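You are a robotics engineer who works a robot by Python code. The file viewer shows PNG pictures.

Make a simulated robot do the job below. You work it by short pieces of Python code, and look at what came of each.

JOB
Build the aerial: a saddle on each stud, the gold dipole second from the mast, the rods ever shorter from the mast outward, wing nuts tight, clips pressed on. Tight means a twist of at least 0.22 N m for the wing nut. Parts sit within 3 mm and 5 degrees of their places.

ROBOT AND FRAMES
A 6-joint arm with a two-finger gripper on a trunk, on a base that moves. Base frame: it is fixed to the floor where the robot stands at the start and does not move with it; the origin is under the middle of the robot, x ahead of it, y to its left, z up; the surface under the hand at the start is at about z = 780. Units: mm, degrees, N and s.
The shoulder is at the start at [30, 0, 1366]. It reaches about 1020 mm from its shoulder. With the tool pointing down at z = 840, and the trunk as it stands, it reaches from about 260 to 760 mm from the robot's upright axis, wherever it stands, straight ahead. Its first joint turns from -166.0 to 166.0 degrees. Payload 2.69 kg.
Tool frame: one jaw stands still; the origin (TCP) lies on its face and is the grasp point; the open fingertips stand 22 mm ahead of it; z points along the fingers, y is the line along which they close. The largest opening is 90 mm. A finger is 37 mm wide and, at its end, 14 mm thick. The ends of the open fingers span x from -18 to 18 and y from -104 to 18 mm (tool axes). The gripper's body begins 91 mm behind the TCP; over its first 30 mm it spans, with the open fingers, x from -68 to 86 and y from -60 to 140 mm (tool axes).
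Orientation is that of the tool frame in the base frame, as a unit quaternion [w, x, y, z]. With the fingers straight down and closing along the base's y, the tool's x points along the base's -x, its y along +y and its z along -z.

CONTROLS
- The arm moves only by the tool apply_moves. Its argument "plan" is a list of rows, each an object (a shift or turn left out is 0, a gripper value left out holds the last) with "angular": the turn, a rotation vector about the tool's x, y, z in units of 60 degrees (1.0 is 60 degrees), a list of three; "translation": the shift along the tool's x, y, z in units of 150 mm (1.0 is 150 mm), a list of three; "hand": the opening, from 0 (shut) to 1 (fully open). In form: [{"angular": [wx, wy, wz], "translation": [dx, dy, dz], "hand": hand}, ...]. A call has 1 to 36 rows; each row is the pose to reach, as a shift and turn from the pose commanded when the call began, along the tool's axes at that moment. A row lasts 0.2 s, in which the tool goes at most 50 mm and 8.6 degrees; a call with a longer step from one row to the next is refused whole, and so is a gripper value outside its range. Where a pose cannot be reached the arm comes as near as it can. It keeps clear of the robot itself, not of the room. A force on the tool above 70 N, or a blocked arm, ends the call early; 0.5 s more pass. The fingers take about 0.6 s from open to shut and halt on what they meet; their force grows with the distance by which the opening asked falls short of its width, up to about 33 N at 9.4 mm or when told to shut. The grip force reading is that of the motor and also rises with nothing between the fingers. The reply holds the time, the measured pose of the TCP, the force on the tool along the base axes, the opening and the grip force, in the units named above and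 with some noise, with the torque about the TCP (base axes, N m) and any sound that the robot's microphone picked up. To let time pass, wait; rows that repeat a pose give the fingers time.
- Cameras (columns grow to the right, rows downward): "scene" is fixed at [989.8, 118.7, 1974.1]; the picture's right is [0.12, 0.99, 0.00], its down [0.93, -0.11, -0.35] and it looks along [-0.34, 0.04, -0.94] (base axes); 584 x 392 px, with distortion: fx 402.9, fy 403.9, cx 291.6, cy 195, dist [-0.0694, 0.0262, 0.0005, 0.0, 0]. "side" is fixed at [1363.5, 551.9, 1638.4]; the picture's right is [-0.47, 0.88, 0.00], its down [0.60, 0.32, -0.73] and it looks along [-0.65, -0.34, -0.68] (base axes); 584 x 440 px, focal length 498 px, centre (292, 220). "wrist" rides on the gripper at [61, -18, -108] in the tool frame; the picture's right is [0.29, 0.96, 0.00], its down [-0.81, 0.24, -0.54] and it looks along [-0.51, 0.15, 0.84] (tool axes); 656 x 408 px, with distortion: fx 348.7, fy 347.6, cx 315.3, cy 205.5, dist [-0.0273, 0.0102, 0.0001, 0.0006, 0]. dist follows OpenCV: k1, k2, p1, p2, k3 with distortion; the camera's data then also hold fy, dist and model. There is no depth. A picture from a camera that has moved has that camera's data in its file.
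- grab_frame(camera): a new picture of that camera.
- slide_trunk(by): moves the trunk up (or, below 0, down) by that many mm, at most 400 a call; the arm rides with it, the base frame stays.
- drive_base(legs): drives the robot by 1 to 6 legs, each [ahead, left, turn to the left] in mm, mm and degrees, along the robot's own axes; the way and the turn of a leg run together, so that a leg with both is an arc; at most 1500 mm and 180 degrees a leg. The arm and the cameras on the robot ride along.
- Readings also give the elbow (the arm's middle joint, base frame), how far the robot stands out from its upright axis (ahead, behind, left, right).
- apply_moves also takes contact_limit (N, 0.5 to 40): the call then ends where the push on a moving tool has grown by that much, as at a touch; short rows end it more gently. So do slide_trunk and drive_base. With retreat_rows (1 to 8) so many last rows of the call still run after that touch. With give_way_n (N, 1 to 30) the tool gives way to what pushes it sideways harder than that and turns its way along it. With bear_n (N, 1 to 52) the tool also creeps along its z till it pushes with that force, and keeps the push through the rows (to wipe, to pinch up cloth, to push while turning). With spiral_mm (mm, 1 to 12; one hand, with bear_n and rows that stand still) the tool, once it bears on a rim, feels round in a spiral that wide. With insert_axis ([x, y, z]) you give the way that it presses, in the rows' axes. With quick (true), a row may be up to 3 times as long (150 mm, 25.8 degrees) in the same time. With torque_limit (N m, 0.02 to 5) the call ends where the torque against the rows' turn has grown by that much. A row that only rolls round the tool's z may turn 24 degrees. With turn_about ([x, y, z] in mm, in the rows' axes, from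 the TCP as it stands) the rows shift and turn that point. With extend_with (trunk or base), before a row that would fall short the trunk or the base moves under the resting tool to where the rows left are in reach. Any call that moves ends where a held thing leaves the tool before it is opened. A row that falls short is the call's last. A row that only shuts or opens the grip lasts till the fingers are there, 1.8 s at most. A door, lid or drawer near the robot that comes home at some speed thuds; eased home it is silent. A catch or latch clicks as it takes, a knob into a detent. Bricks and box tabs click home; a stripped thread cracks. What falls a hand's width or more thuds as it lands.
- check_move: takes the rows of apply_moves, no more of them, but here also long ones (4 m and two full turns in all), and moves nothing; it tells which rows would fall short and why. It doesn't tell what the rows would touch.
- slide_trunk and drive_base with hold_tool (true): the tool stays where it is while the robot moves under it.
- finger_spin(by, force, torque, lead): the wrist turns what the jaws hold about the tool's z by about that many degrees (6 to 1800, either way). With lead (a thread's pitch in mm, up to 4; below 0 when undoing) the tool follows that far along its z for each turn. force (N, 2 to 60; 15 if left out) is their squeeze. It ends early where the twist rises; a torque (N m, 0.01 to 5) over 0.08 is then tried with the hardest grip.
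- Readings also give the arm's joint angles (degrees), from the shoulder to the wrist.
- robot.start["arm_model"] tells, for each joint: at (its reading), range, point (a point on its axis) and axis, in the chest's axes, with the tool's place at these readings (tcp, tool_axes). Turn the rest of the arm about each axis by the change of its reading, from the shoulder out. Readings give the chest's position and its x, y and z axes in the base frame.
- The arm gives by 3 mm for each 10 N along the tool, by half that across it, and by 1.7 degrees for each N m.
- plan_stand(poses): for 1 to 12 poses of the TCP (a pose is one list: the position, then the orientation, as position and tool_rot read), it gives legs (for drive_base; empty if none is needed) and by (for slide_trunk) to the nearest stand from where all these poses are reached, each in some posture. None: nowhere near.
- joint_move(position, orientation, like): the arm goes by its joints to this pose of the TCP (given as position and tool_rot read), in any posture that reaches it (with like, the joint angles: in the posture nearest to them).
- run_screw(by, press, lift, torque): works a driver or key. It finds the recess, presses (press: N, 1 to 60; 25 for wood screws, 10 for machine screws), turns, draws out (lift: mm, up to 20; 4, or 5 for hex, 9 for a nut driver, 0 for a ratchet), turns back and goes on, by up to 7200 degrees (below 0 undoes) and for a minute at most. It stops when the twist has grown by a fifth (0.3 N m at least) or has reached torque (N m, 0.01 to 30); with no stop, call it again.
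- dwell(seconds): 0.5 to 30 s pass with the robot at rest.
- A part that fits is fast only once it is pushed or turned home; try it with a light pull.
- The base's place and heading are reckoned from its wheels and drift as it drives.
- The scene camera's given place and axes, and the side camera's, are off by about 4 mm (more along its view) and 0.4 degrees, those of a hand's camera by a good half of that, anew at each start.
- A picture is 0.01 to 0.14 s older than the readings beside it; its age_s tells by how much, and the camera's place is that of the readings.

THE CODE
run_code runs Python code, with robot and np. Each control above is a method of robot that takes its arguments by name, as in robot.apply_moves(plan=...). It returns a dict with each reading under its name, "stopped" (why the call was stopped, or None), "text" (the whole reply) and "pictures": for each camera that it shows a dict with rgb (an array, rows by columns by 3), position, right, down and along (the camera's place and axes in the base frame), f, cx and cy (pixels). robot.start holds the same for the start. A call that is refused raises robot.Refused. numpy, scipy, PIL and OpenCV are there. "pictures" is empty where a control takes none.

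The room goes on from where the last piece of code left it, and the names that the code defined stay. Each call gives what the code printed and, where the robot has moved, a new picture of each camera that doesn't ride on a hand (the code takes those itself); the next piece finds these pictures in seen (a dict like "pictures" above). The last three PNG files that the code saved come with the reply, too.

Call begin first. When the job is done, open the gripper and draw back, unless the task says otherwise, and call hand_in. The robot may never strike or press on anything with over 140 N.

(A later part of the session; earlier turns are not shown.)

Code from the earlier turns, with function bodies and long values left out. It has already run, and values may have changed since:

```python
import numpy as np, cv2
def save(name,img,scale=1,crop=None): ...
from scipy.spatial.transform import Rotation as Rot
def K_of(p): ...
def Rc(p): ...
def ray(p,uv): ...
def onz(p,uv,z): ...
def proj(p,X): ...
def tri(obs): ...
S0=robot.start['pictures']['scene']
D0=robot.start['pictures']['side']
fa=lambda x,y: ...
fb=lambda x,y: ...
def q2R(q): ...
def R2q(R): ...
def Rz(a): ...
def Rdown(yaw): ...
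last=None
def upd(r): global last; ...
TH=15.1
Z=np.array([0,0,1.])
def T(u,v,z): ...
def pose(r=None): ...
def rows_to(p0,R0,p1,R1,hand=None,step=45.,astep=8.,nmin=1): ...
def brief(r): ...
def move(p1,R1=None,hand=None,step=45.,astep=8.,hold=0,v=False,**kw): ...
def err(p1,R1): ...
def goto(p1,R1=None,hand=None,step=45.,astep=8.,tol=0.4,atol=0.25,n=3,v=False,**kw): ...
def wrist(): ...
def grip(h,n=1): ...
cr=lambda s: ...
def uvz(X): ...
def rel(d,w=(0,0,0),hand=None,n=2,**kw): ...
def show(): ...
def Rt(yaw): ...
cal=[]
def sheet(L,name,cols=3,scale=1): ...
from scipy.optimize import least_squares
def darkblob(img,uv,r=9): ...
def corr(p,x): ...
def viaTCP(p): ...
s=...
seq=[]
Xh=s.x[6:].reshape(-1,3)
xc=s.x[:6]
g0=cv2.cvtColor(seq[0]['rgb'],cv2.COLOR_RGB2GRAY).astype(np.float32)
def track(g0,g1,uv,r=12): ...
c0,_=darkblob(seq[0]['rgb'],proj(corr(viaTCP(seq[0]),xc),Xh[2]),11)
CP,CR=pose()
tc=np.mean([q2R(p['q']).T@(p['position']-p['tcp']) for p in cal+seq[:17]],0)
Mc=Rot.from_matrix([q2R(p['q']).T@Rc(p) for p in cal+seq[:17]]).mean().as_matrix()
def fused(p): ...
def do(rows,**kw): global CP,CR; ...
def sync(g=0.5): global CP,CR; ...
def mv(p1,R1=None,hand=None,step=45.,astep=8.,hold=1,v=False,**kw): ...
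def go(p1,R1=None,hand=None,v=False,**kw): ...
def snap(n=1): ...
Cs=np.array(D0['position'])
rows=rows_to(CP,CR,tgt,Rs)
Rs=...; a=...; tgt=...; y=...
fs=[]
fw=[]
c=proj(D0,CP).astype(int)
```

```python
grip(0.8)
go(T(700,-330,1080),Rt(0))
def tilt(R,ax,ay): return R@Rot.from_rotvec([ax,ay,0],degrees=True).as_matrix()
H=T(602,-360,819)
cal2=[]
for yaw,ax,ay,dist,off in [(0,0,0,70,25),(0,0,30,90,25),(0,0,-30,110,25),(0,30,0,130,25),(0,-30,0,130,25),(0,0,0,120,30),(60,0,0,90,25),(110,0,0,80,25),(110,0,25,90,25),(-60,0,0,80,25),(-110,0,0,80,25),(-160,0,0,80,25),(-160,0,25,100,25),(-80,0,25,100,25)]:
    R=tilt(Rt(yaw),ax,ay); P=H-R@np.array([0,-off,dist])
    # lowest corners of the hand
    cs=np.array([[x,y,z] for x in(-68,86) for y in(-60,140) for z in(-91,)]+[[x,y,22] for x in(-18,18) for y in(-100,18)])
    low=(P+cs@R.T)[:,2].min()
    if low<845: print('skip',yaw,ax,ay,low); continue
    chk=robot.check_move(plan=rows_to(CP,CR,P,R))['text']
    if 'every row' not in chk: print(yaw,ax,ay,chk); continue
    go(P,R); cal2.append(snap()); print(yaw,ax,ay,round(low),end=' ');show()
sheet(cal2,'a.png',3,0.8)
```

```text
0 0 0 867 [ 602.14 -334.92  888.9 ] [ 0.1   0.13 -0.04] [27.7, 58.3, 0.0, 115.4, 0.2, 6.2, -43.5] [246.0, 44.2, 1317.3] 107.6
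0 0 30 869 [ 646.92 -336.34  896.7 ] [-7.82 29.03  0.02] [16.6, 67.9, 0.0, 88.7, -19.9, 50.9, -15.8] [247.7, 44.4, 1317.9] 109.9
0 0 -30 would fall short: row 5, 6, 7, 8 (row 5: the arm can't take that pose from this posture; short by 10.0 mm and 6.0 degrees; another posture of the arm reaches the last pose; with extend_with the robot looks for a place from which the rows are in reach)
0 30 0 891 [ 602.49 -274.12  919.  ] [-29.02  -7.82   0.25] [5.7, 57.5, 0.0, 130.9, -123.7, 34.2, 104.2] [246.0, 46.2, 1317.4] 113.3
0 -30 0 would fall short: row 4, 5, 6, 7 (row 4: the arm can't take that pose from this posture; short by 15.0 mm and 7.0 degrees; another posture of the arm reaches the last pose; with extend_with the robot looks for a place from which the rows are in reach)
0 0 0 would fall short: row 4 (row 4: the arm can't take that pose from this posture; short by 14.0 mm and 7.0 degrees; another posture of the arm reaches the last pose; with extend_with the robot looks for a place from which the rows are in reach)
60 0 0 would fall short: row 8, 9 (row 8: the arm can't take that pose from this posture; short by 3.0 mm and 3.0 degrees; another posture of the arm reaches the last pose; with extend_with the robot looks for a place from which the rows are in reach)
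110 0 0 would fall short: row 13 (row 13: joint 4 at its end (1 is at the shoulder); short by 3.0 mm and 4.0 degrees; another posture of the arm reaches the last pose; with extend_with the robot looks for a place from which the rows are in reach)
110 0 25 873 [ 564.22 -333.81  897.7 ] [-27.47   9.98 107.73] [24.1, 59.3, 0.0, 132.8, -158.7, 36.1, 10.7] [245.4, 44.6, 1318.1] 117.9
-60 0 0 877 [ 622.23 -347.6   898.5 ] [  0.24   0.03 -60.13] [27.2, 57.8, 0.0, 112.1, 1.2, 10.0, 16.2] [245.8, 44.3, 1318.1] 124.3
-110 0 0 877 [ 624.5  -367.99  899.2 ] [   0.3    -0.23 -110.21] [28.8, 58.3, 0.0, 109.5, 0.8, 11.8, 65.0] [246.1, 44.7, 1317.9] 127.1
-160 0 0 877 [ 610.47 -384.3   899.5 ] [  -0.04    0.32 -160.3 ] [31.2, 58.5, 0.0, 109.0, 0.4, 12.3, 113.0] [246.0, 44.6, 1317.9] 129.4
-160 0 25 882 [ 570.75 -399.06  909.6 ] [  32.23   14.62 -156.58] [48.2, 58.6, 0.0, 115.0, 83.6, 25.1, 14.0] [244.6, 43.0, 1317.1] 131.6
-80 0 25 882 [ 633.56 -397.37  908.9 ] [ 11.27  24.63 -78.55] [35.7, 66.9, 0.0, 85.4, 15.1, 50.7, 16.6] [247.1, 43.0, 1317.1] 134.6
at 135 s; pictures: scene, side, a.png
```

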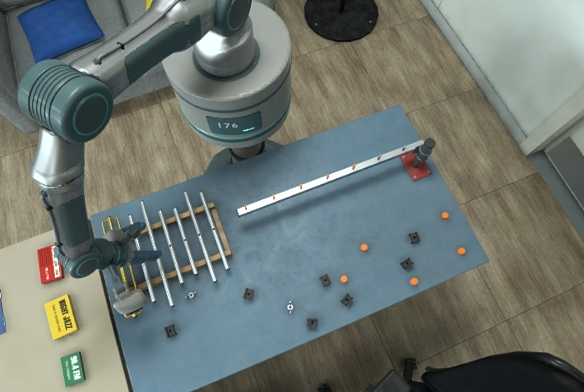

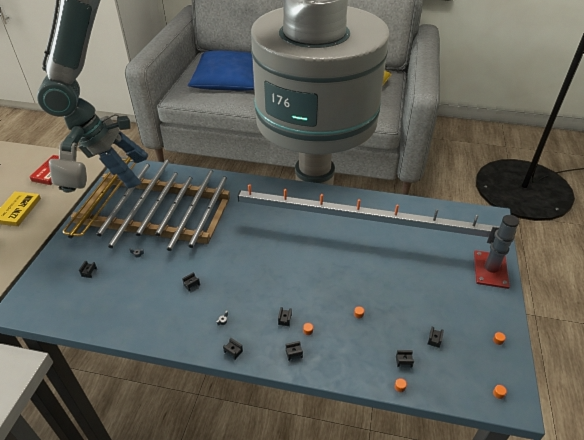

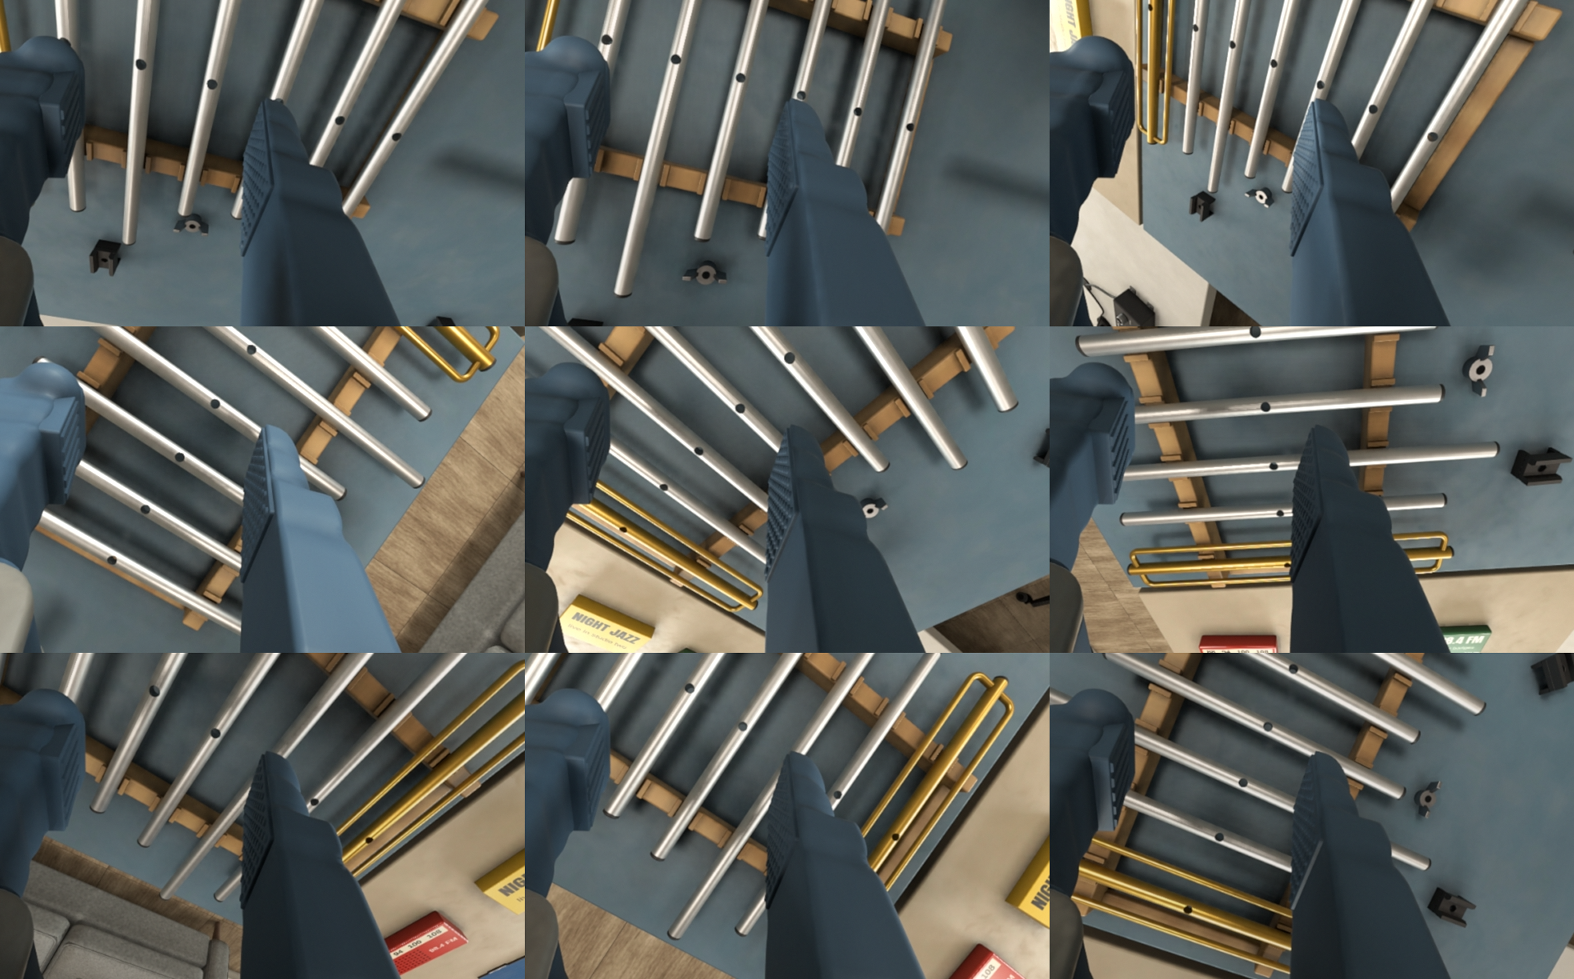

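```python
for p in cal+seq: p['P'],p['R']=fused(p)
XC=np.zeros(6)
def cam(p,x=None,dP=None):
    x=XC if x is None else x
    P,R=p['P'],p['R']
    if dP is not None: P=P+dP[:3]; R=Rot.from_rotvec(dP[3:],degrees=True).as_matrix()@R
    q={k:p[k] for k in('f','fy','cx','cy','dist','rgb')}
    q['position']=P+R@(tc+x[:3]); q['right'],q['down'],q['along']=(R@Mc@Rot.from_rotvec(x[3:6],degrees=True).as_matrix()).T
    return q
views=cal+cal2+[seq[0]]
def fingerfree(p,uv,m=9):
    x,y=uv
    if not(8<x<648 and 8<y<400): return False
    poly=np.array([(330,122),(352,128),(372,150),(388,205),(416,212),(430,262),(502,408),(300,408),(300,290),(306,190)],np.float32)
    if cv2.pointPolygonTest(poly,(float(x),float(y)),True)>-m: return False
    lim=170-(p['w']-54)*3.45
    if x<lim+m and y>50-(p['w']-54): return False
    return True
def BA(Xh,XC0):
    obs=[]
    for i,p in enumerate(views):
        c=cam(p,XC0)
        for k in range(7):
            uv=proj(c,Xh[k])
            if fingerfree(p,uv):
                b,fr=darkblob(p['rgb'],uv,11)
                if b is not None and np.linalg.norm(b-uv)<5: obs.append((i,k,b))
    n=len(views)
    def resid(x):
        X=x[6:27].reshape(-1,3); d=x[27:].reshape(n,6); C=[cam(p,x[:6],d[i]) for i,p in enumerate(views)]
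        PR=[proj(C[i],X) for i in range(n)]
        return np.concatenate([(PR[i][k]-c)/0.3 for i,k,c in obs]+[x[:3]/3,x[3:6]/0.3,(d[:,:3]/0.4).ravel(),(d[:,3:]/0.05).ravel()])
    s=least_squares(resid,np.r_[XC0,Xh.ravel(),np.zeros(6*n)],loss='soft_l1')
    cov=np.linalg.inv(s.jac.T@s.jac)
    print(len(obs),'XC',s.x[:6],'+-',np.sqrt(np.diag(cov))[:6],'rms px',0.3*np.sqrt(np.mean(s.fun[:2*len(obs)]**2)))
    print(uvz(s.x[6:27].reshape(-1,3)))
    return s
s=BA(Xh,np.r_[Mc@xc[:3]*0.5,0,0,0])
s=BA(s.x[6:27].reshape(-1,3),s.x[:6])
print(s.x[27:].reshape(-1,6)); print(tc+s.x[:3])
```

```text
87 XC [-3.02  1.55  1.63 -0.    0.12  0.21] +- [0.37 0.33 0.79 0.09 0.09 0.14] rms px 0.10872181843562041
[[ 603.36 -513.3   817.33]
 [ 603.03 -449.98  817.45]
 [ 602.72 -404.8   817.53]
 [ 602.48 -359.69  817.28]
 [ 602.21 -314.6   817.31]
 [ 601.99 -269.47  817.09]
 [ 601.73 -224.21  816.87]]
96 XC [-2.99  1.53  1.64 -0.01  0.11  0.23] +- [0.36 0.3  0.78 0.08 0.09 0.14] rms px 0.10721968889076244
[[ 603.34 -513.17  817.44]
 [ 603.01 -449.96  817.41]
 [ 602.72 -404.79  817.59]
 [ 602.49 -359.69  817.28]
 [ 602.21 -314.62  817.36]
 [ 602.   -269.52  817.09]
 [ 601.77 -224.25  816.89]]
[[-0.38 -0.08 -0.92  0.    0.01 -0.01]
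 [-0.3  -0.31  0.12 -0.01  0.   -0.03]
 [-0.08  0.27  0.43  0.01  0.   -0.02]
 [-0.17  0.04 -0.01  0.    0.   -0.  ]
 [ 0.24  0.59 -0.15  0.   -0.01 -0.  ]
 [-0.3  -0.35  0.05 -0.01  0.01 -0.01]
 [ 0.15  0.45  0.04  0.01 -0.    0.  ]
 [-0.52 -0.21 -0.26 -0.    0.01  0.01]
 [ 0.09  0.07 -0.06  0.   -0.    0.01]
 [-0.29  0.06  0.06  0.    0.01 -0.  ]
 [ 0.04 -0.63  0.11 -0.01 -0.   -0.02]
 [-0.03  0.08  0.17  0.01  0.01 -0.02]
 [-0.01  0.34  0.09 -0.   -0.    0.06]
 [ 0.04  0.32 -0.08  0.   -0.   -0.03]
 [ 0.26 -0.47 -0.35  0.   -0.    0.01]
 [ 0.35  0.14  0.69  0.   -0.01  0.01]
 [ 0.23  0.17  0.44 -0.01 -0.01  0.01]
 [ 0.25  0.02 -0.1   0.   -0.    0.  ]
 [ 0.05 -0.13 -0.52 -0.   -0.   -0.01]
 [-0.11  0.06  0.5  -0.   -0.    0.02]
 [ 0.35 -0.18 -0.19  0.   -0.01  0.  ]
 [-0.06 -0.36 -0.13 -0.    0.    0.03]]
[  56.7   -16.23 -106.88]
at 135 s; pictures: none, as the robot has not moved
```

```python
XC=s.x[:6].copy(); HOLES=s.x[6:27].reshape(-1,3).copy()
go(T(620,-350,1000),Rt(-30)); show()
go(T(610,-250,1000),Rt(0)); show()
bs=[]
for v in [-100,-15,70,155,240,325,400]:
    z=950 if v<350 else 975
    chk=robot.check_move(plan=rows_to(CP,CR,T(605,v,z),Rt(0)))['text']
    if 'every row' not in chk: print(v,chk); break
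    go(T(605,v,z),Rt(0)); bs.append(snap(2)); show()
sheet(bs,'a.png',2,1.2)
```

```text
[ 619.63 -349.59 1000.4 ] [  0.02  -0.11 -29.92] [27.6, 44.0, 0.0, 117.3, 0.1, 18.5, -13.4] [246.2, 43.5, 1318.6] 137.4
[ 610.17 -250.29  999.4 ] [ 0.24 -0.08 -0.04] [18.2, 40.5, 0.0, 129.3, 1.2, 10.0, -34.9] [246.5, 45.8, 1317.8] 138.8
[ 605.35 -100.78  949.4 ] [-0.13  0.1  -0.04] [-3.1, 47.1, 0.0, 137.2, 0.6, -4.4, -13.1] [246.4, 46.0, 1318.0] 142.2
[604.52 -14.79 950.6 ] [-0.13  0.1  -0.04] [-17.8, 47.0, 0.0, 138.4, 0.7, -5.4, 1.5] [247.1, 46.6, 1316.1] 144.7
[606.86  70.65 950.4 ] [-0.13  0.1  -0.04] [-32.1, 47.0, 0.0, 136.3, 1.0, -3.3, 15.5] [246.1, 48.8, 1317.1] 147.0
[605.94 153.24 950.3 ] [-0.13  0.1  -0.04] [-44.3, 47.5, 0.0, 131.2, 3.2, 1.3, 25.5] [246.2, 47.9, 1317.3] 149.1
[604.39 240.77 949.  ] [ 0.03 -0.23 -0.04] [-54.9, 49.0, 0.0, 123.4, -1.8, 7.4, 41.1] [245.2, 49.7, 1318.3] 151.1
[605.56 326.11 949.4 ] [0.   0.   0.19] [-62.6, 51.4, 0.0, 113.1, 0.1, 15.2, 46.6] [244.4, 50.1, 1316.9] 153.3
[603.31 401.08 975.6 ] [0.11 0.02 0.3 ] [-68.1, 51.5, 0.0, 103.6, 0.1, 24.7, 52.2] [244.1, 50.5, 1316.9] 155.1
at 155 s; pictures: scene, side, a.png
```

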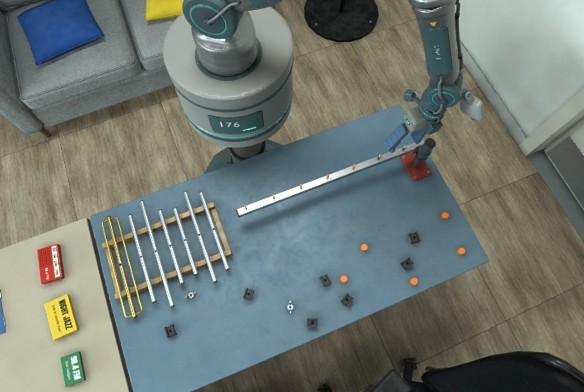

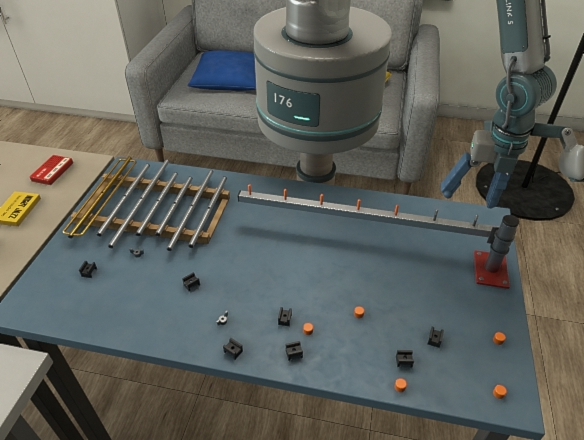

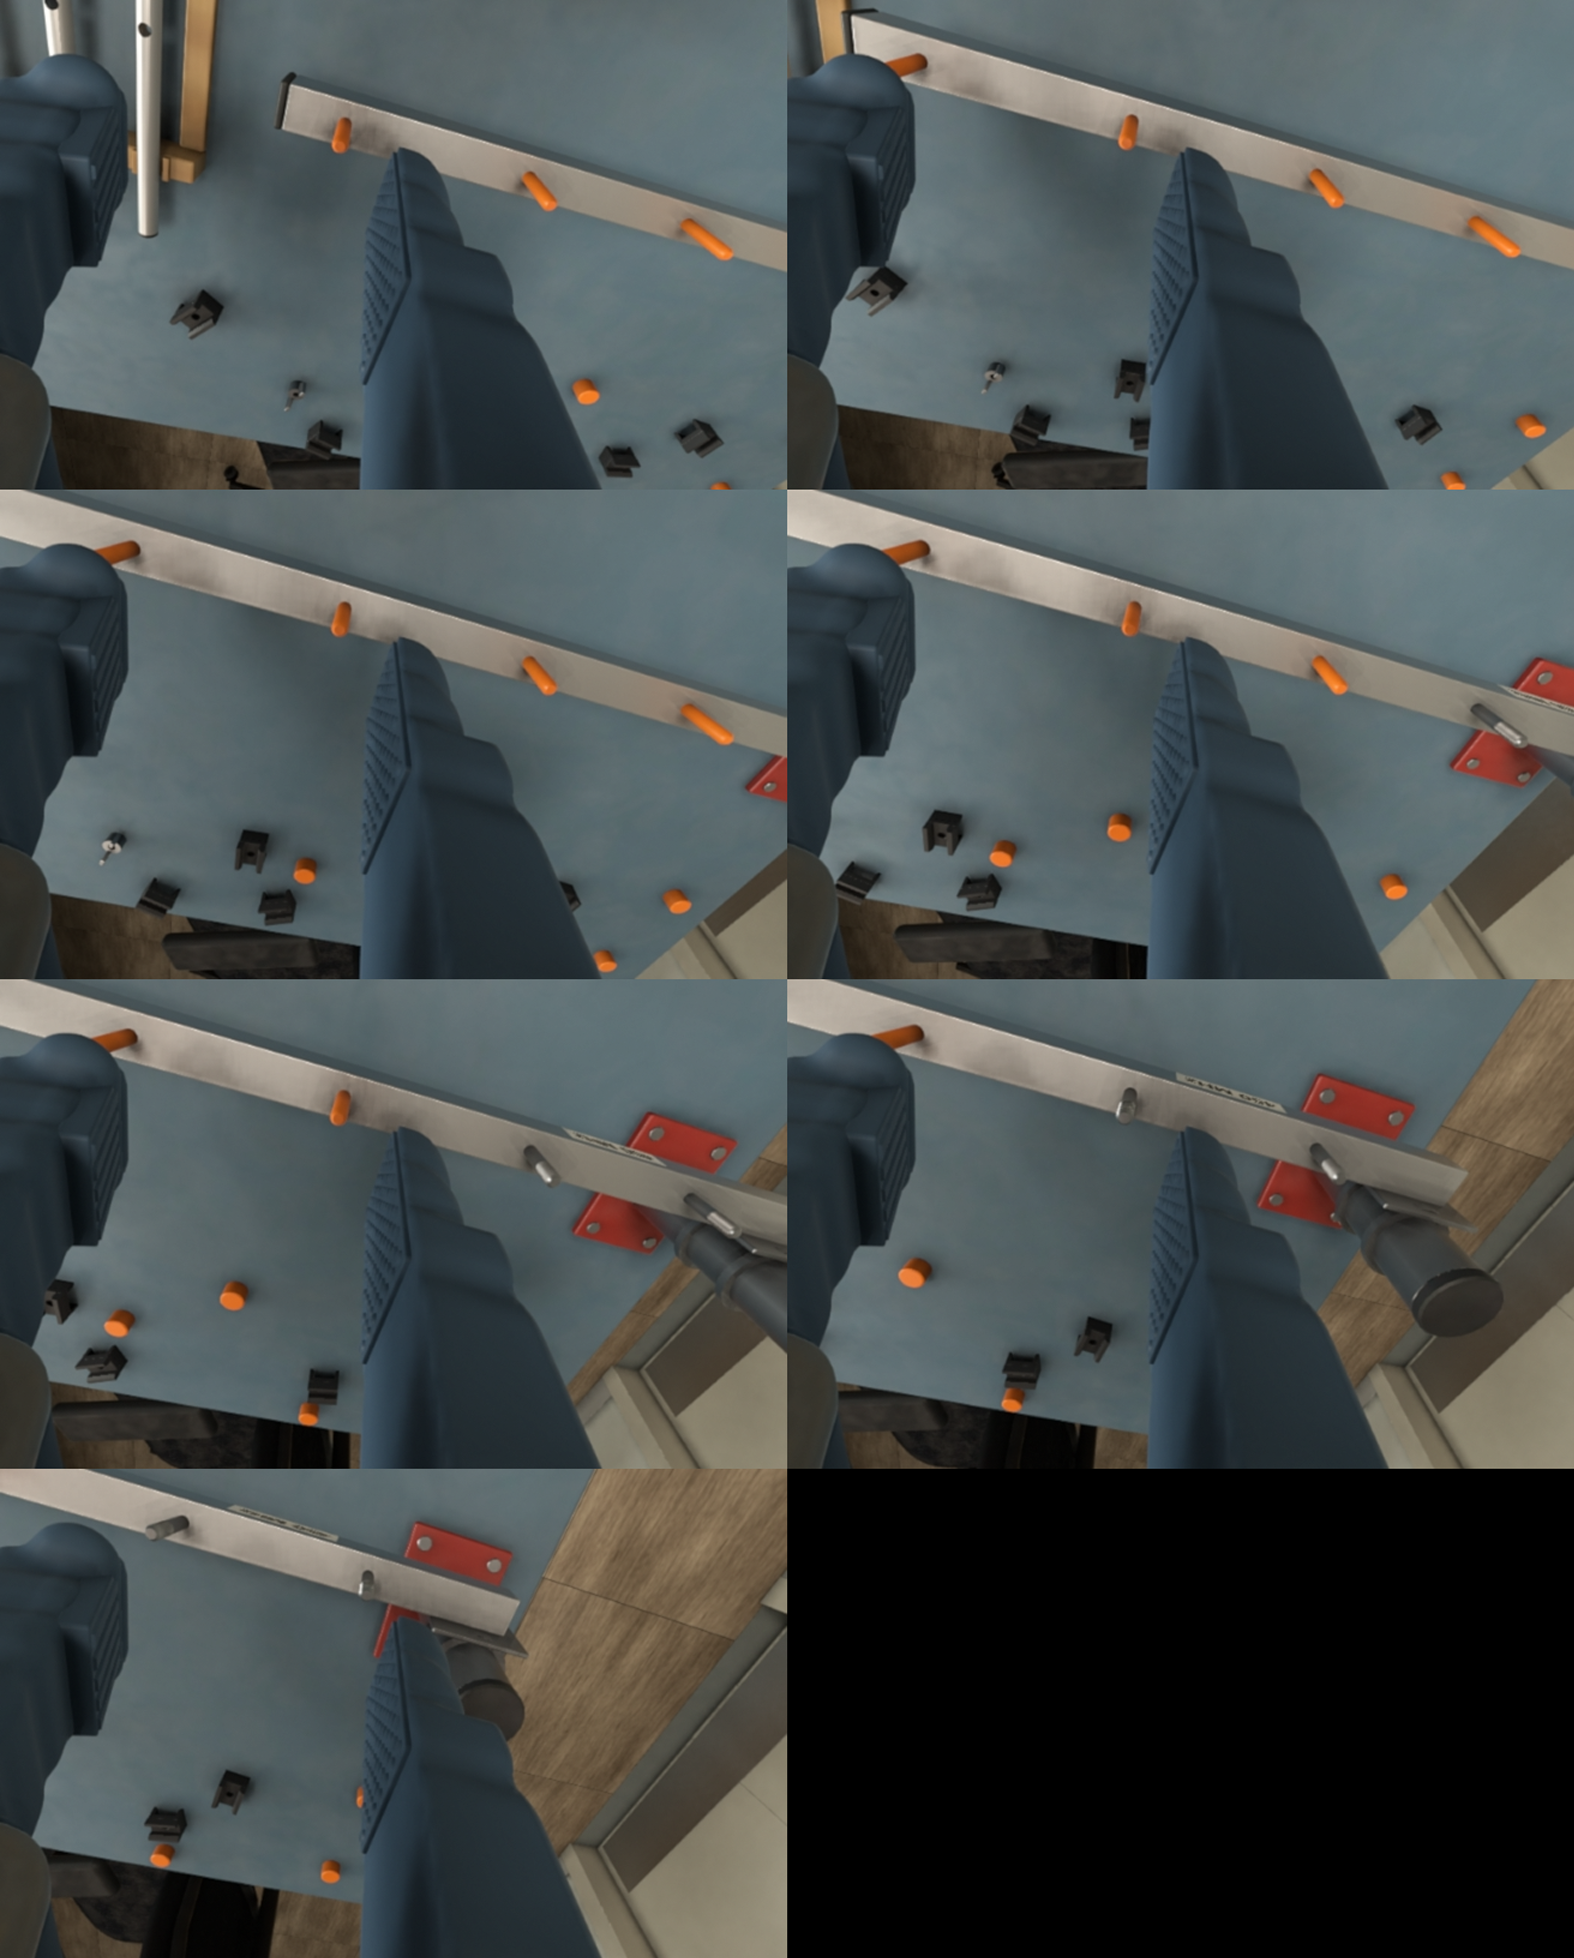

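```python
go(T(590,370,985),Rt(90))
for v,z in [(370,975),(290,950),(205,950),(120,950),(35,950),(-50,950),(-135,950)]:
    go(T(580,v,z),Rt(90)); bs.append(snap(2))
show()
sheet(bs[7:],'a.png',2,1.0)
# saddle at (809,-204)
go(T(760,-190,960),Rt(0))
ss=[]
for (du,dv,z,yaw) in [(0,30,850,0),(-50,30,850,0),(-25,-30,850,90),(25,20,850,-90)]:
    go(T(812+du,-200+dv,z+40),Rt(yaw));go(T(812+du,-200+dv,z),Rt(yaw)); ss.append(snap(4))
sheet(ss,'b.png',2,1.2)
def crop(p,X,r=45,s=5,gam=1.0):
    uv=proj(cam(p),X); x,y=int(round(uv[0])),int(round(uv[1]))
    pad=cv2.copyMakeBorder(p['rgb'],400,400,400,400,cv2.BORDER_CONSTANT)
    c=pad[y+400-r:y+400+r,x+400-r:x+400+r]
    c=(255*(c/255.)**gam).astype(np.uint8)
    return cv2.resize(c,None,fx=s,fy=s,interpolation=cv2.INTER_CUBIC)
sheet([crop(p,T(812,-200,795),50,6,0.55) for p in ss],'c.png',2)
```

```text
[ 580.36 -136.19  950.4 ] [ 0.14 -0.11 89.85] [4.1, 47.0, 0.0, 139.5, -1.8, -6.6, -107.7] [246.9, 45.8, 1317.9] 172.2
at 196 s; pictures: scene, side, a.png, b.png, c.png
```

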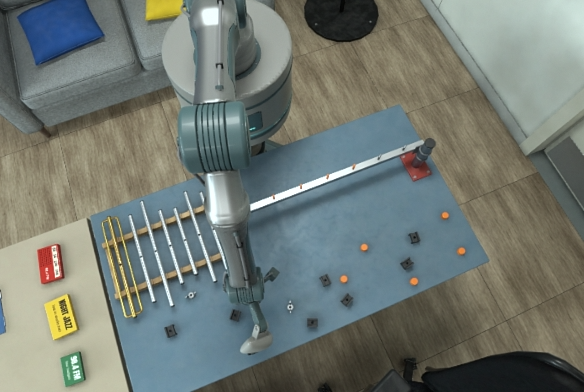

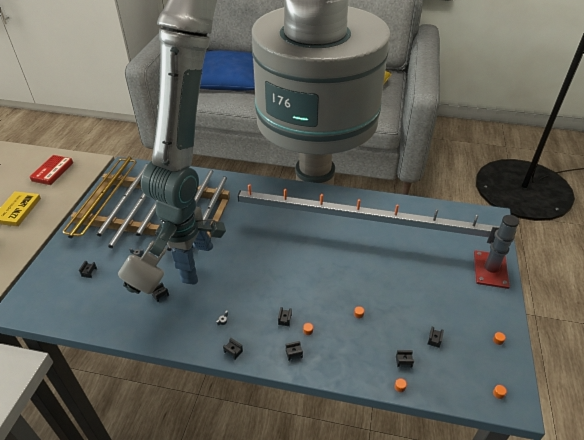

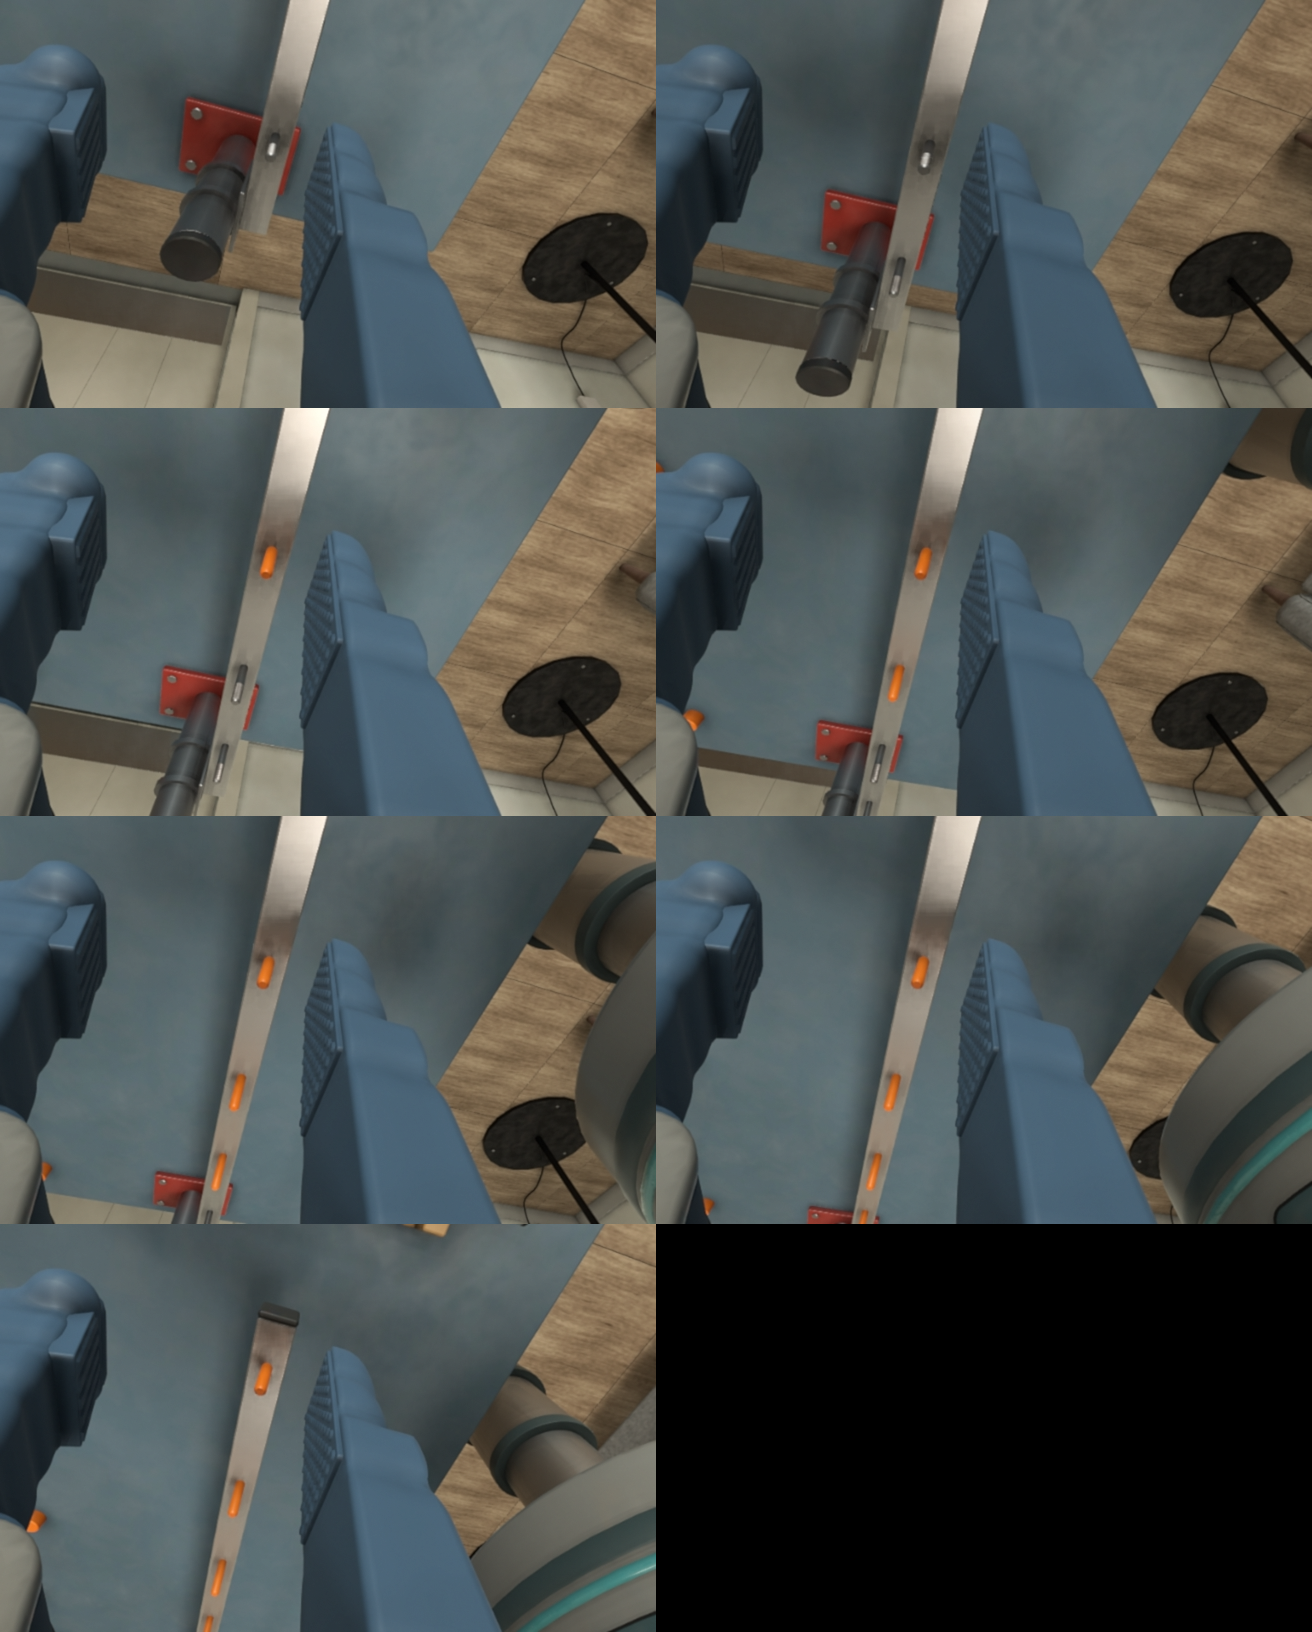

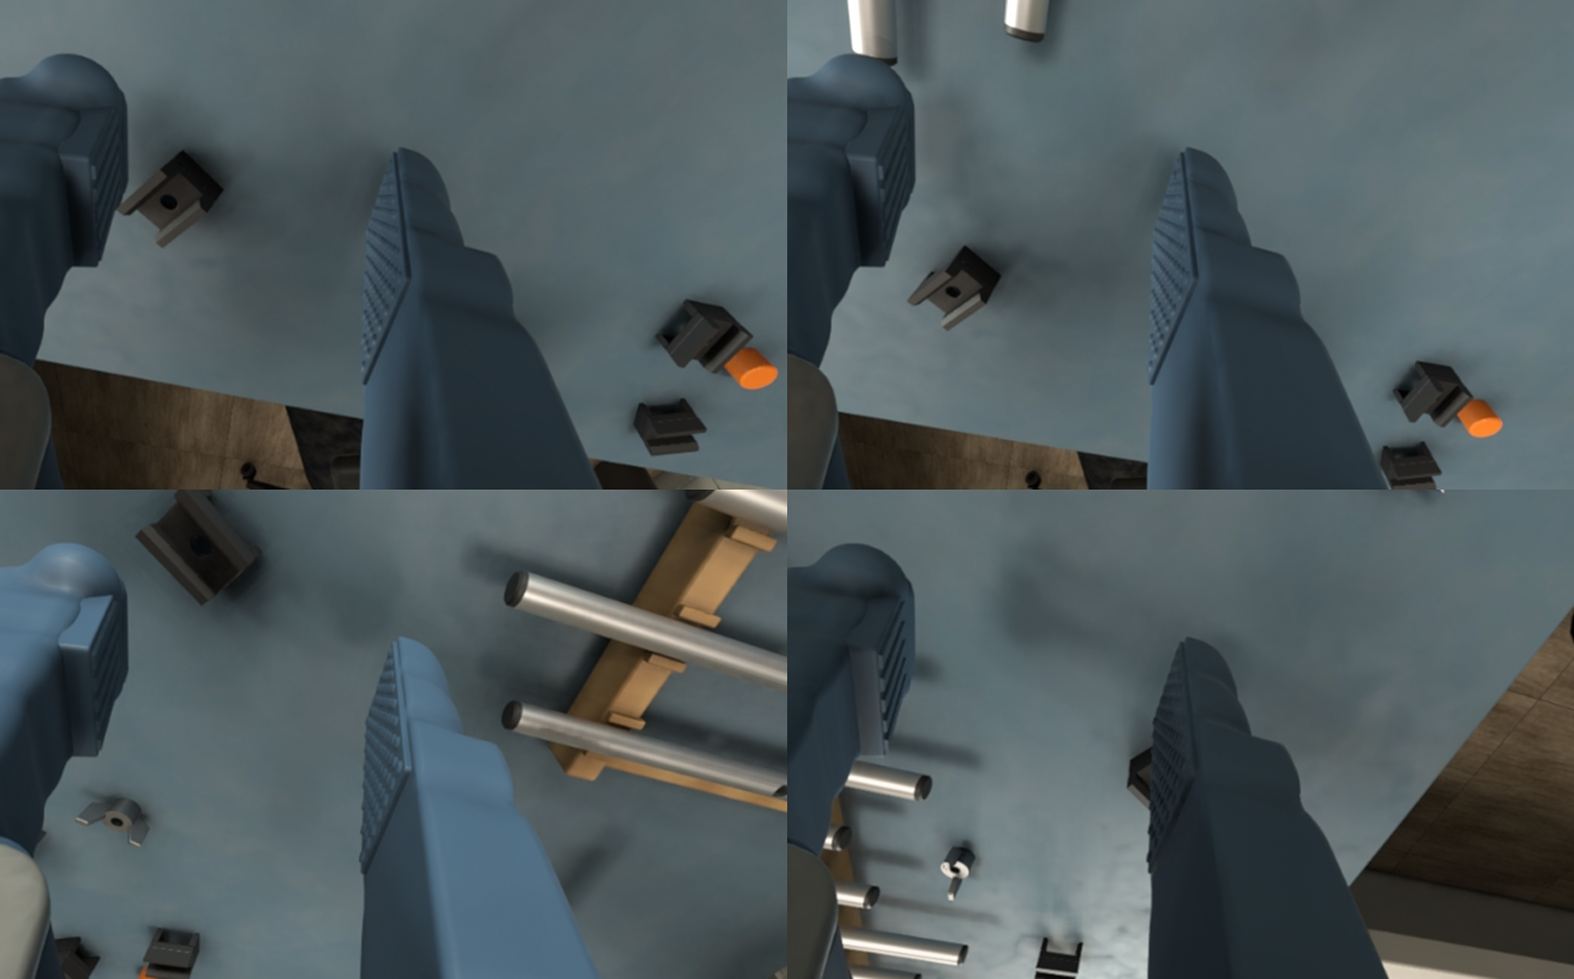

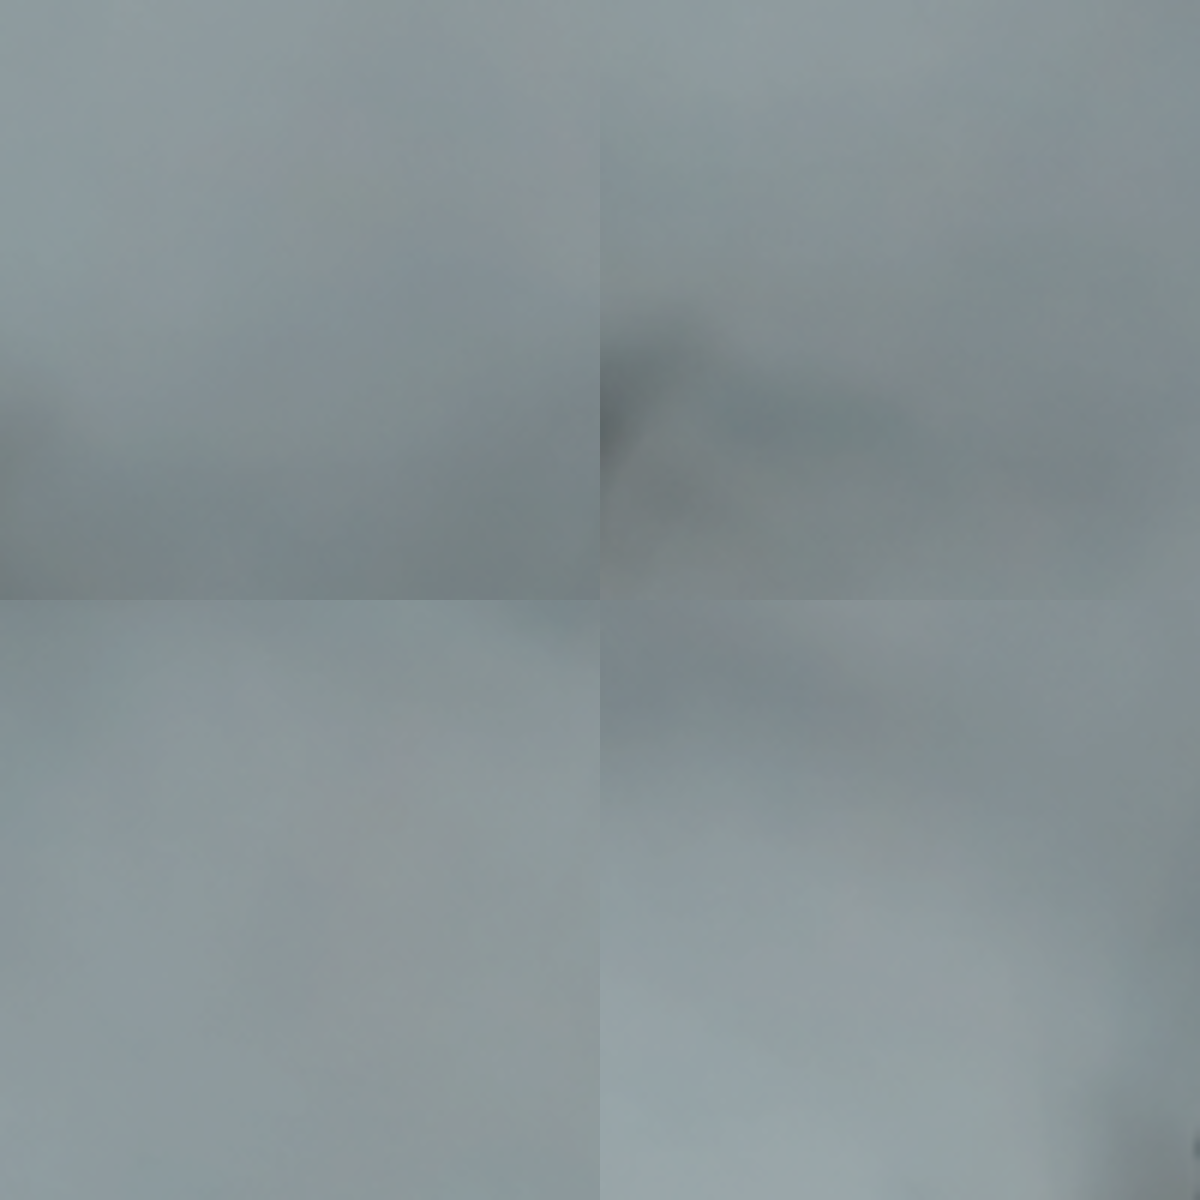

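```python
for p in ss: print(uvz(p['P']),uvz(p['CP']),Rot.from_matrix(p['R']@Rdown(TH).T).as_rotvec(degrees=True))
X,res=tri([(cam(ss[0]),(169/1.2,202/1.2)),(cam(ss[1]),(953/1.2-656,291/1.2)),(cam(ss[2]),(200/1.2,545/1.2-408))]);print(uvz(X),X,res)
print(proj(S0,X),proj(D0,X))
sheet([crop(p,X,50,6,0.55) for p in ss],'c.png',2)
Sn=seen['side']
save('a.png',np.hstack([D0['rgb'][240:380,140:320],Sn['rgb'][240:380,140:320]]),4)
```

```text
[ 812.41 -169.56  849.36] [ 812.27 -170.08  850.03] [-0.05 -0.26 -0.05]
[ 760.87 -169.43  849.07] [ 761.66 -169.83  849.72] [ 0.13  0.05 -0.16]
[ 787.04 -230.3   848.91] [ 787.07 -230.17  849.8 ] [ 0.02 -0.09 89.74]
[ 836.45 -179.08  850.88] [ 836.83 -179.7   850.27] [ -0.15  -0.09 -90.17]
[ 857.4  -248.82  794.59] [892.61 -16.87 794.59] [0.66 0.6  0.2 ]
[240.01 313.26] [160.44 290.91]
at 196 s; pictures: c.png, a.png
```

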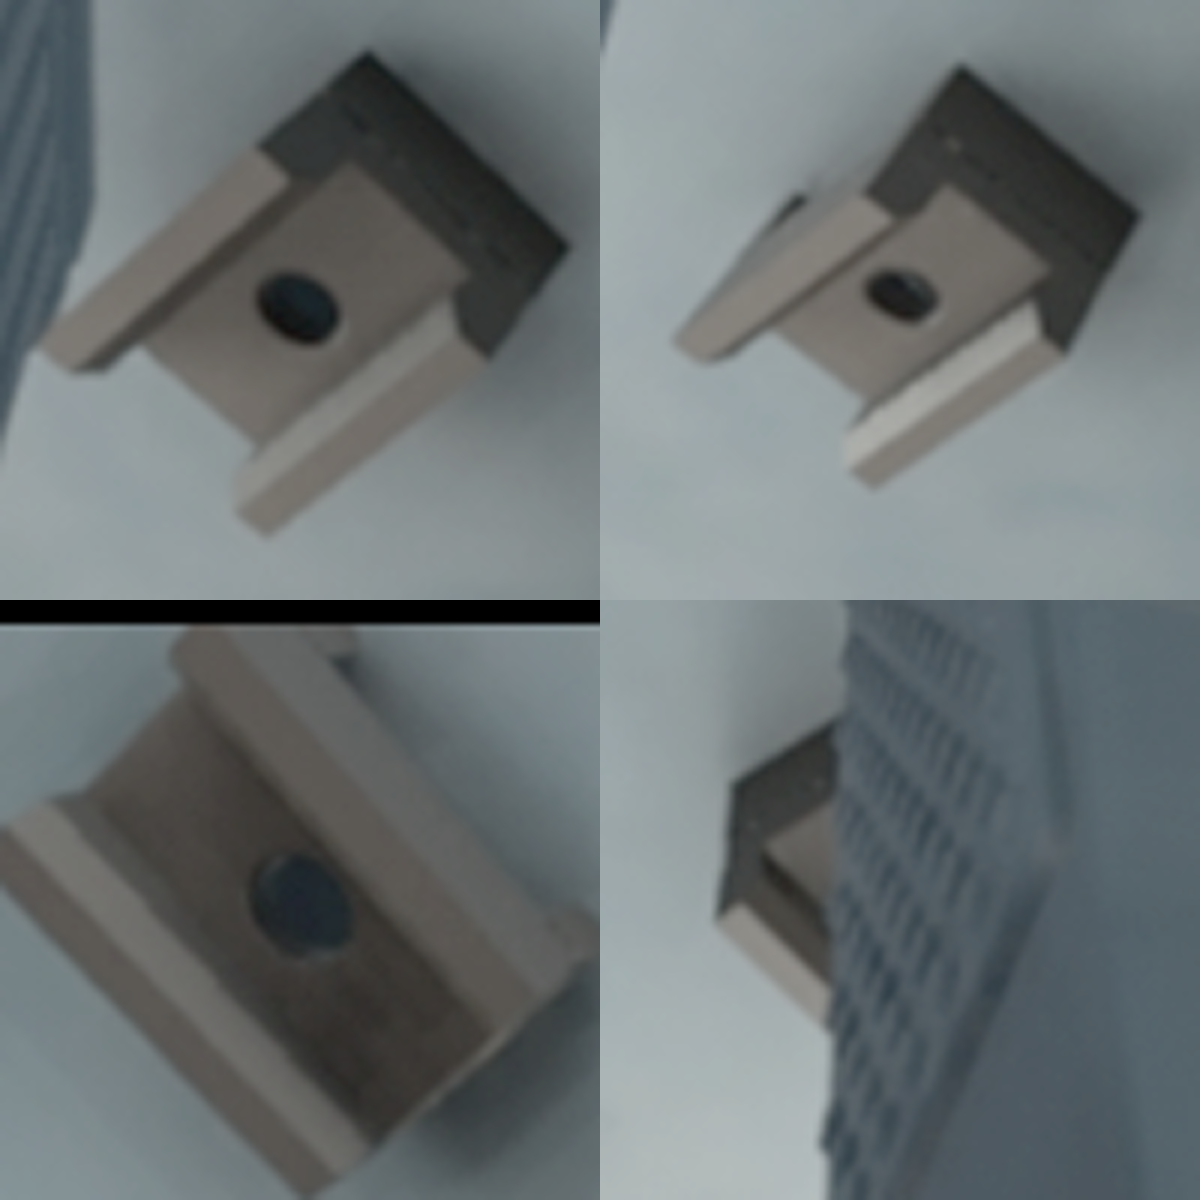

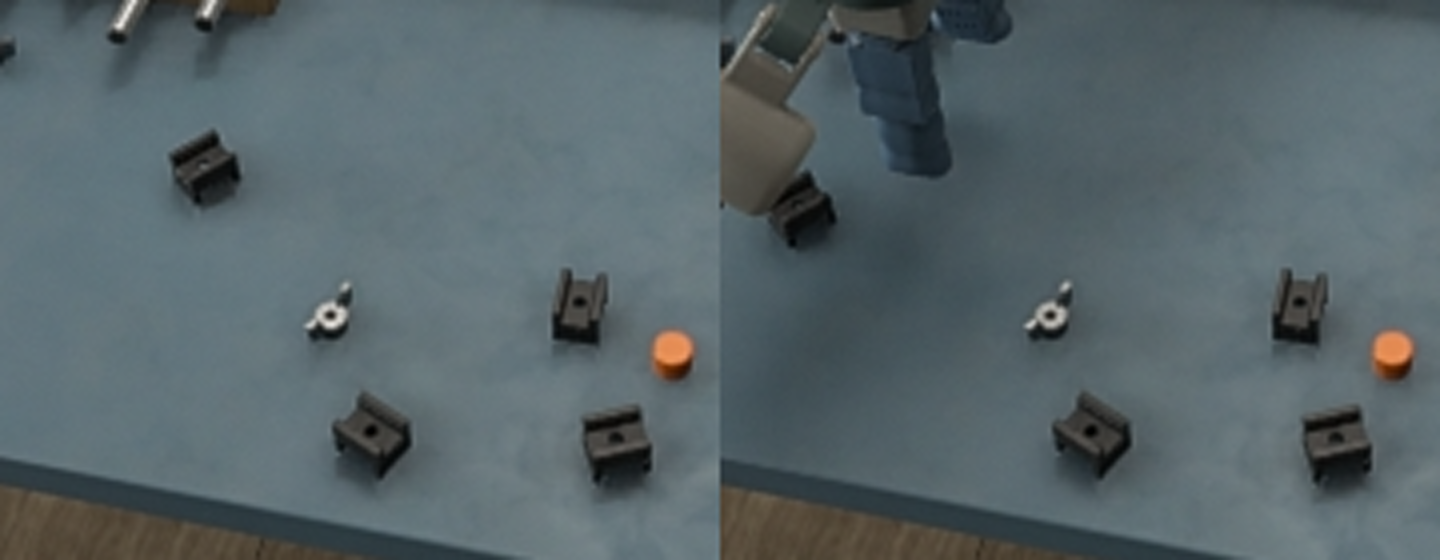

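```python
def uncrop(p,X,xy,r,s):
    uv=proj(cam(p),X); x,y=int(round(uv[0])),int(round(uv[1]))
    return np.array([x-r+(xy[0]+.5)/s-.5,y-r+(xy[1]+.5)/s-.5])
# (sa,sb,kind): sa=-1 near end, sb=-1 left wall
P0={(-1,-1,'o'):(258,147),(-1,-1,'i'):(290,178),(1,-1,'o'):(41,347),(1,-1,'i'):(72,372),(-1,1,'o'):(490,360),(-1,1,'i'):(458,330),(1,1,'o'):(268,537),(1,1,'i'):(238,512),(-1,-1,'f'):(353,165),(-1,1,'f'):(473,275),(-1,-1,'b'):(367,50),(-1,1,'b'):(570,247),(0,0,'f'):(299,308)}
P1={(-1,-1,'o'):(262,194),(-1,-1,'i'):(292,217),(1,-1,'o'):(72,342),(1,-1,'i'):(100,362),(-1,1,'o'):(465,355),(-1,1,'i'):(437,333),(1,1,'o'):(274,490),(1,1,'i'):(246,468),(-1,-1,'f'):(347,184),(-1,1,'f'):(452,268),(-1,-1,'b'):(361,64),(-1,1,'b'):(541,216),(0,0,'f'):(302,295)}
P2={(0,0,'f'):(301,306)}
def sp(x,key):
    u,v,yaw,La,Wb,wi,wf,z0,z1,z2=x; sa,sb,k=key
    b={'o':Wb,'i':wi,'f':wf,'b':Wb}[k]/2*sb; z={'o':z2,'i':z2,'f':z1,'b':z0}[k]
    return T(u,v,z)+Rz(TH+yaw)@np.array([sa*La/2,b,0])
def resid(x): return np.concatenate([proj(cam(ss[i]),sp(x,k))-uncrop(ss[i],X,xy,50,6) for i,PP in enumerate((P0,P1,P2)) for k,xy in PP.items()])
s=least_squares(resid,[857,-249,-30,32,26,18,14,780,795,805]);print(s.x,np.abs(s.fun).max());SX=s.x
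# studs: fit capsule silhouettes of the orange pins
def orange(img):
    f=img.astype(float); return (f[...,0]-f[...,2])/(f.sum(2)+30)
sheet([crop(bs[i],T(603,-124+85*k,895),30,8) for i,k in [(1,1),(1,2),(1,3),(4,5),(4,6),(5,5),(9,5),(8,5),(12,1)]],'a.png',3)
```

```text
[ 857.92 -248.97  -36.81   29.12   23.66   17.12   12.74  779.8   794.22  802.11] 1.7892718815017972
at 196 s; pictures: a.png
```

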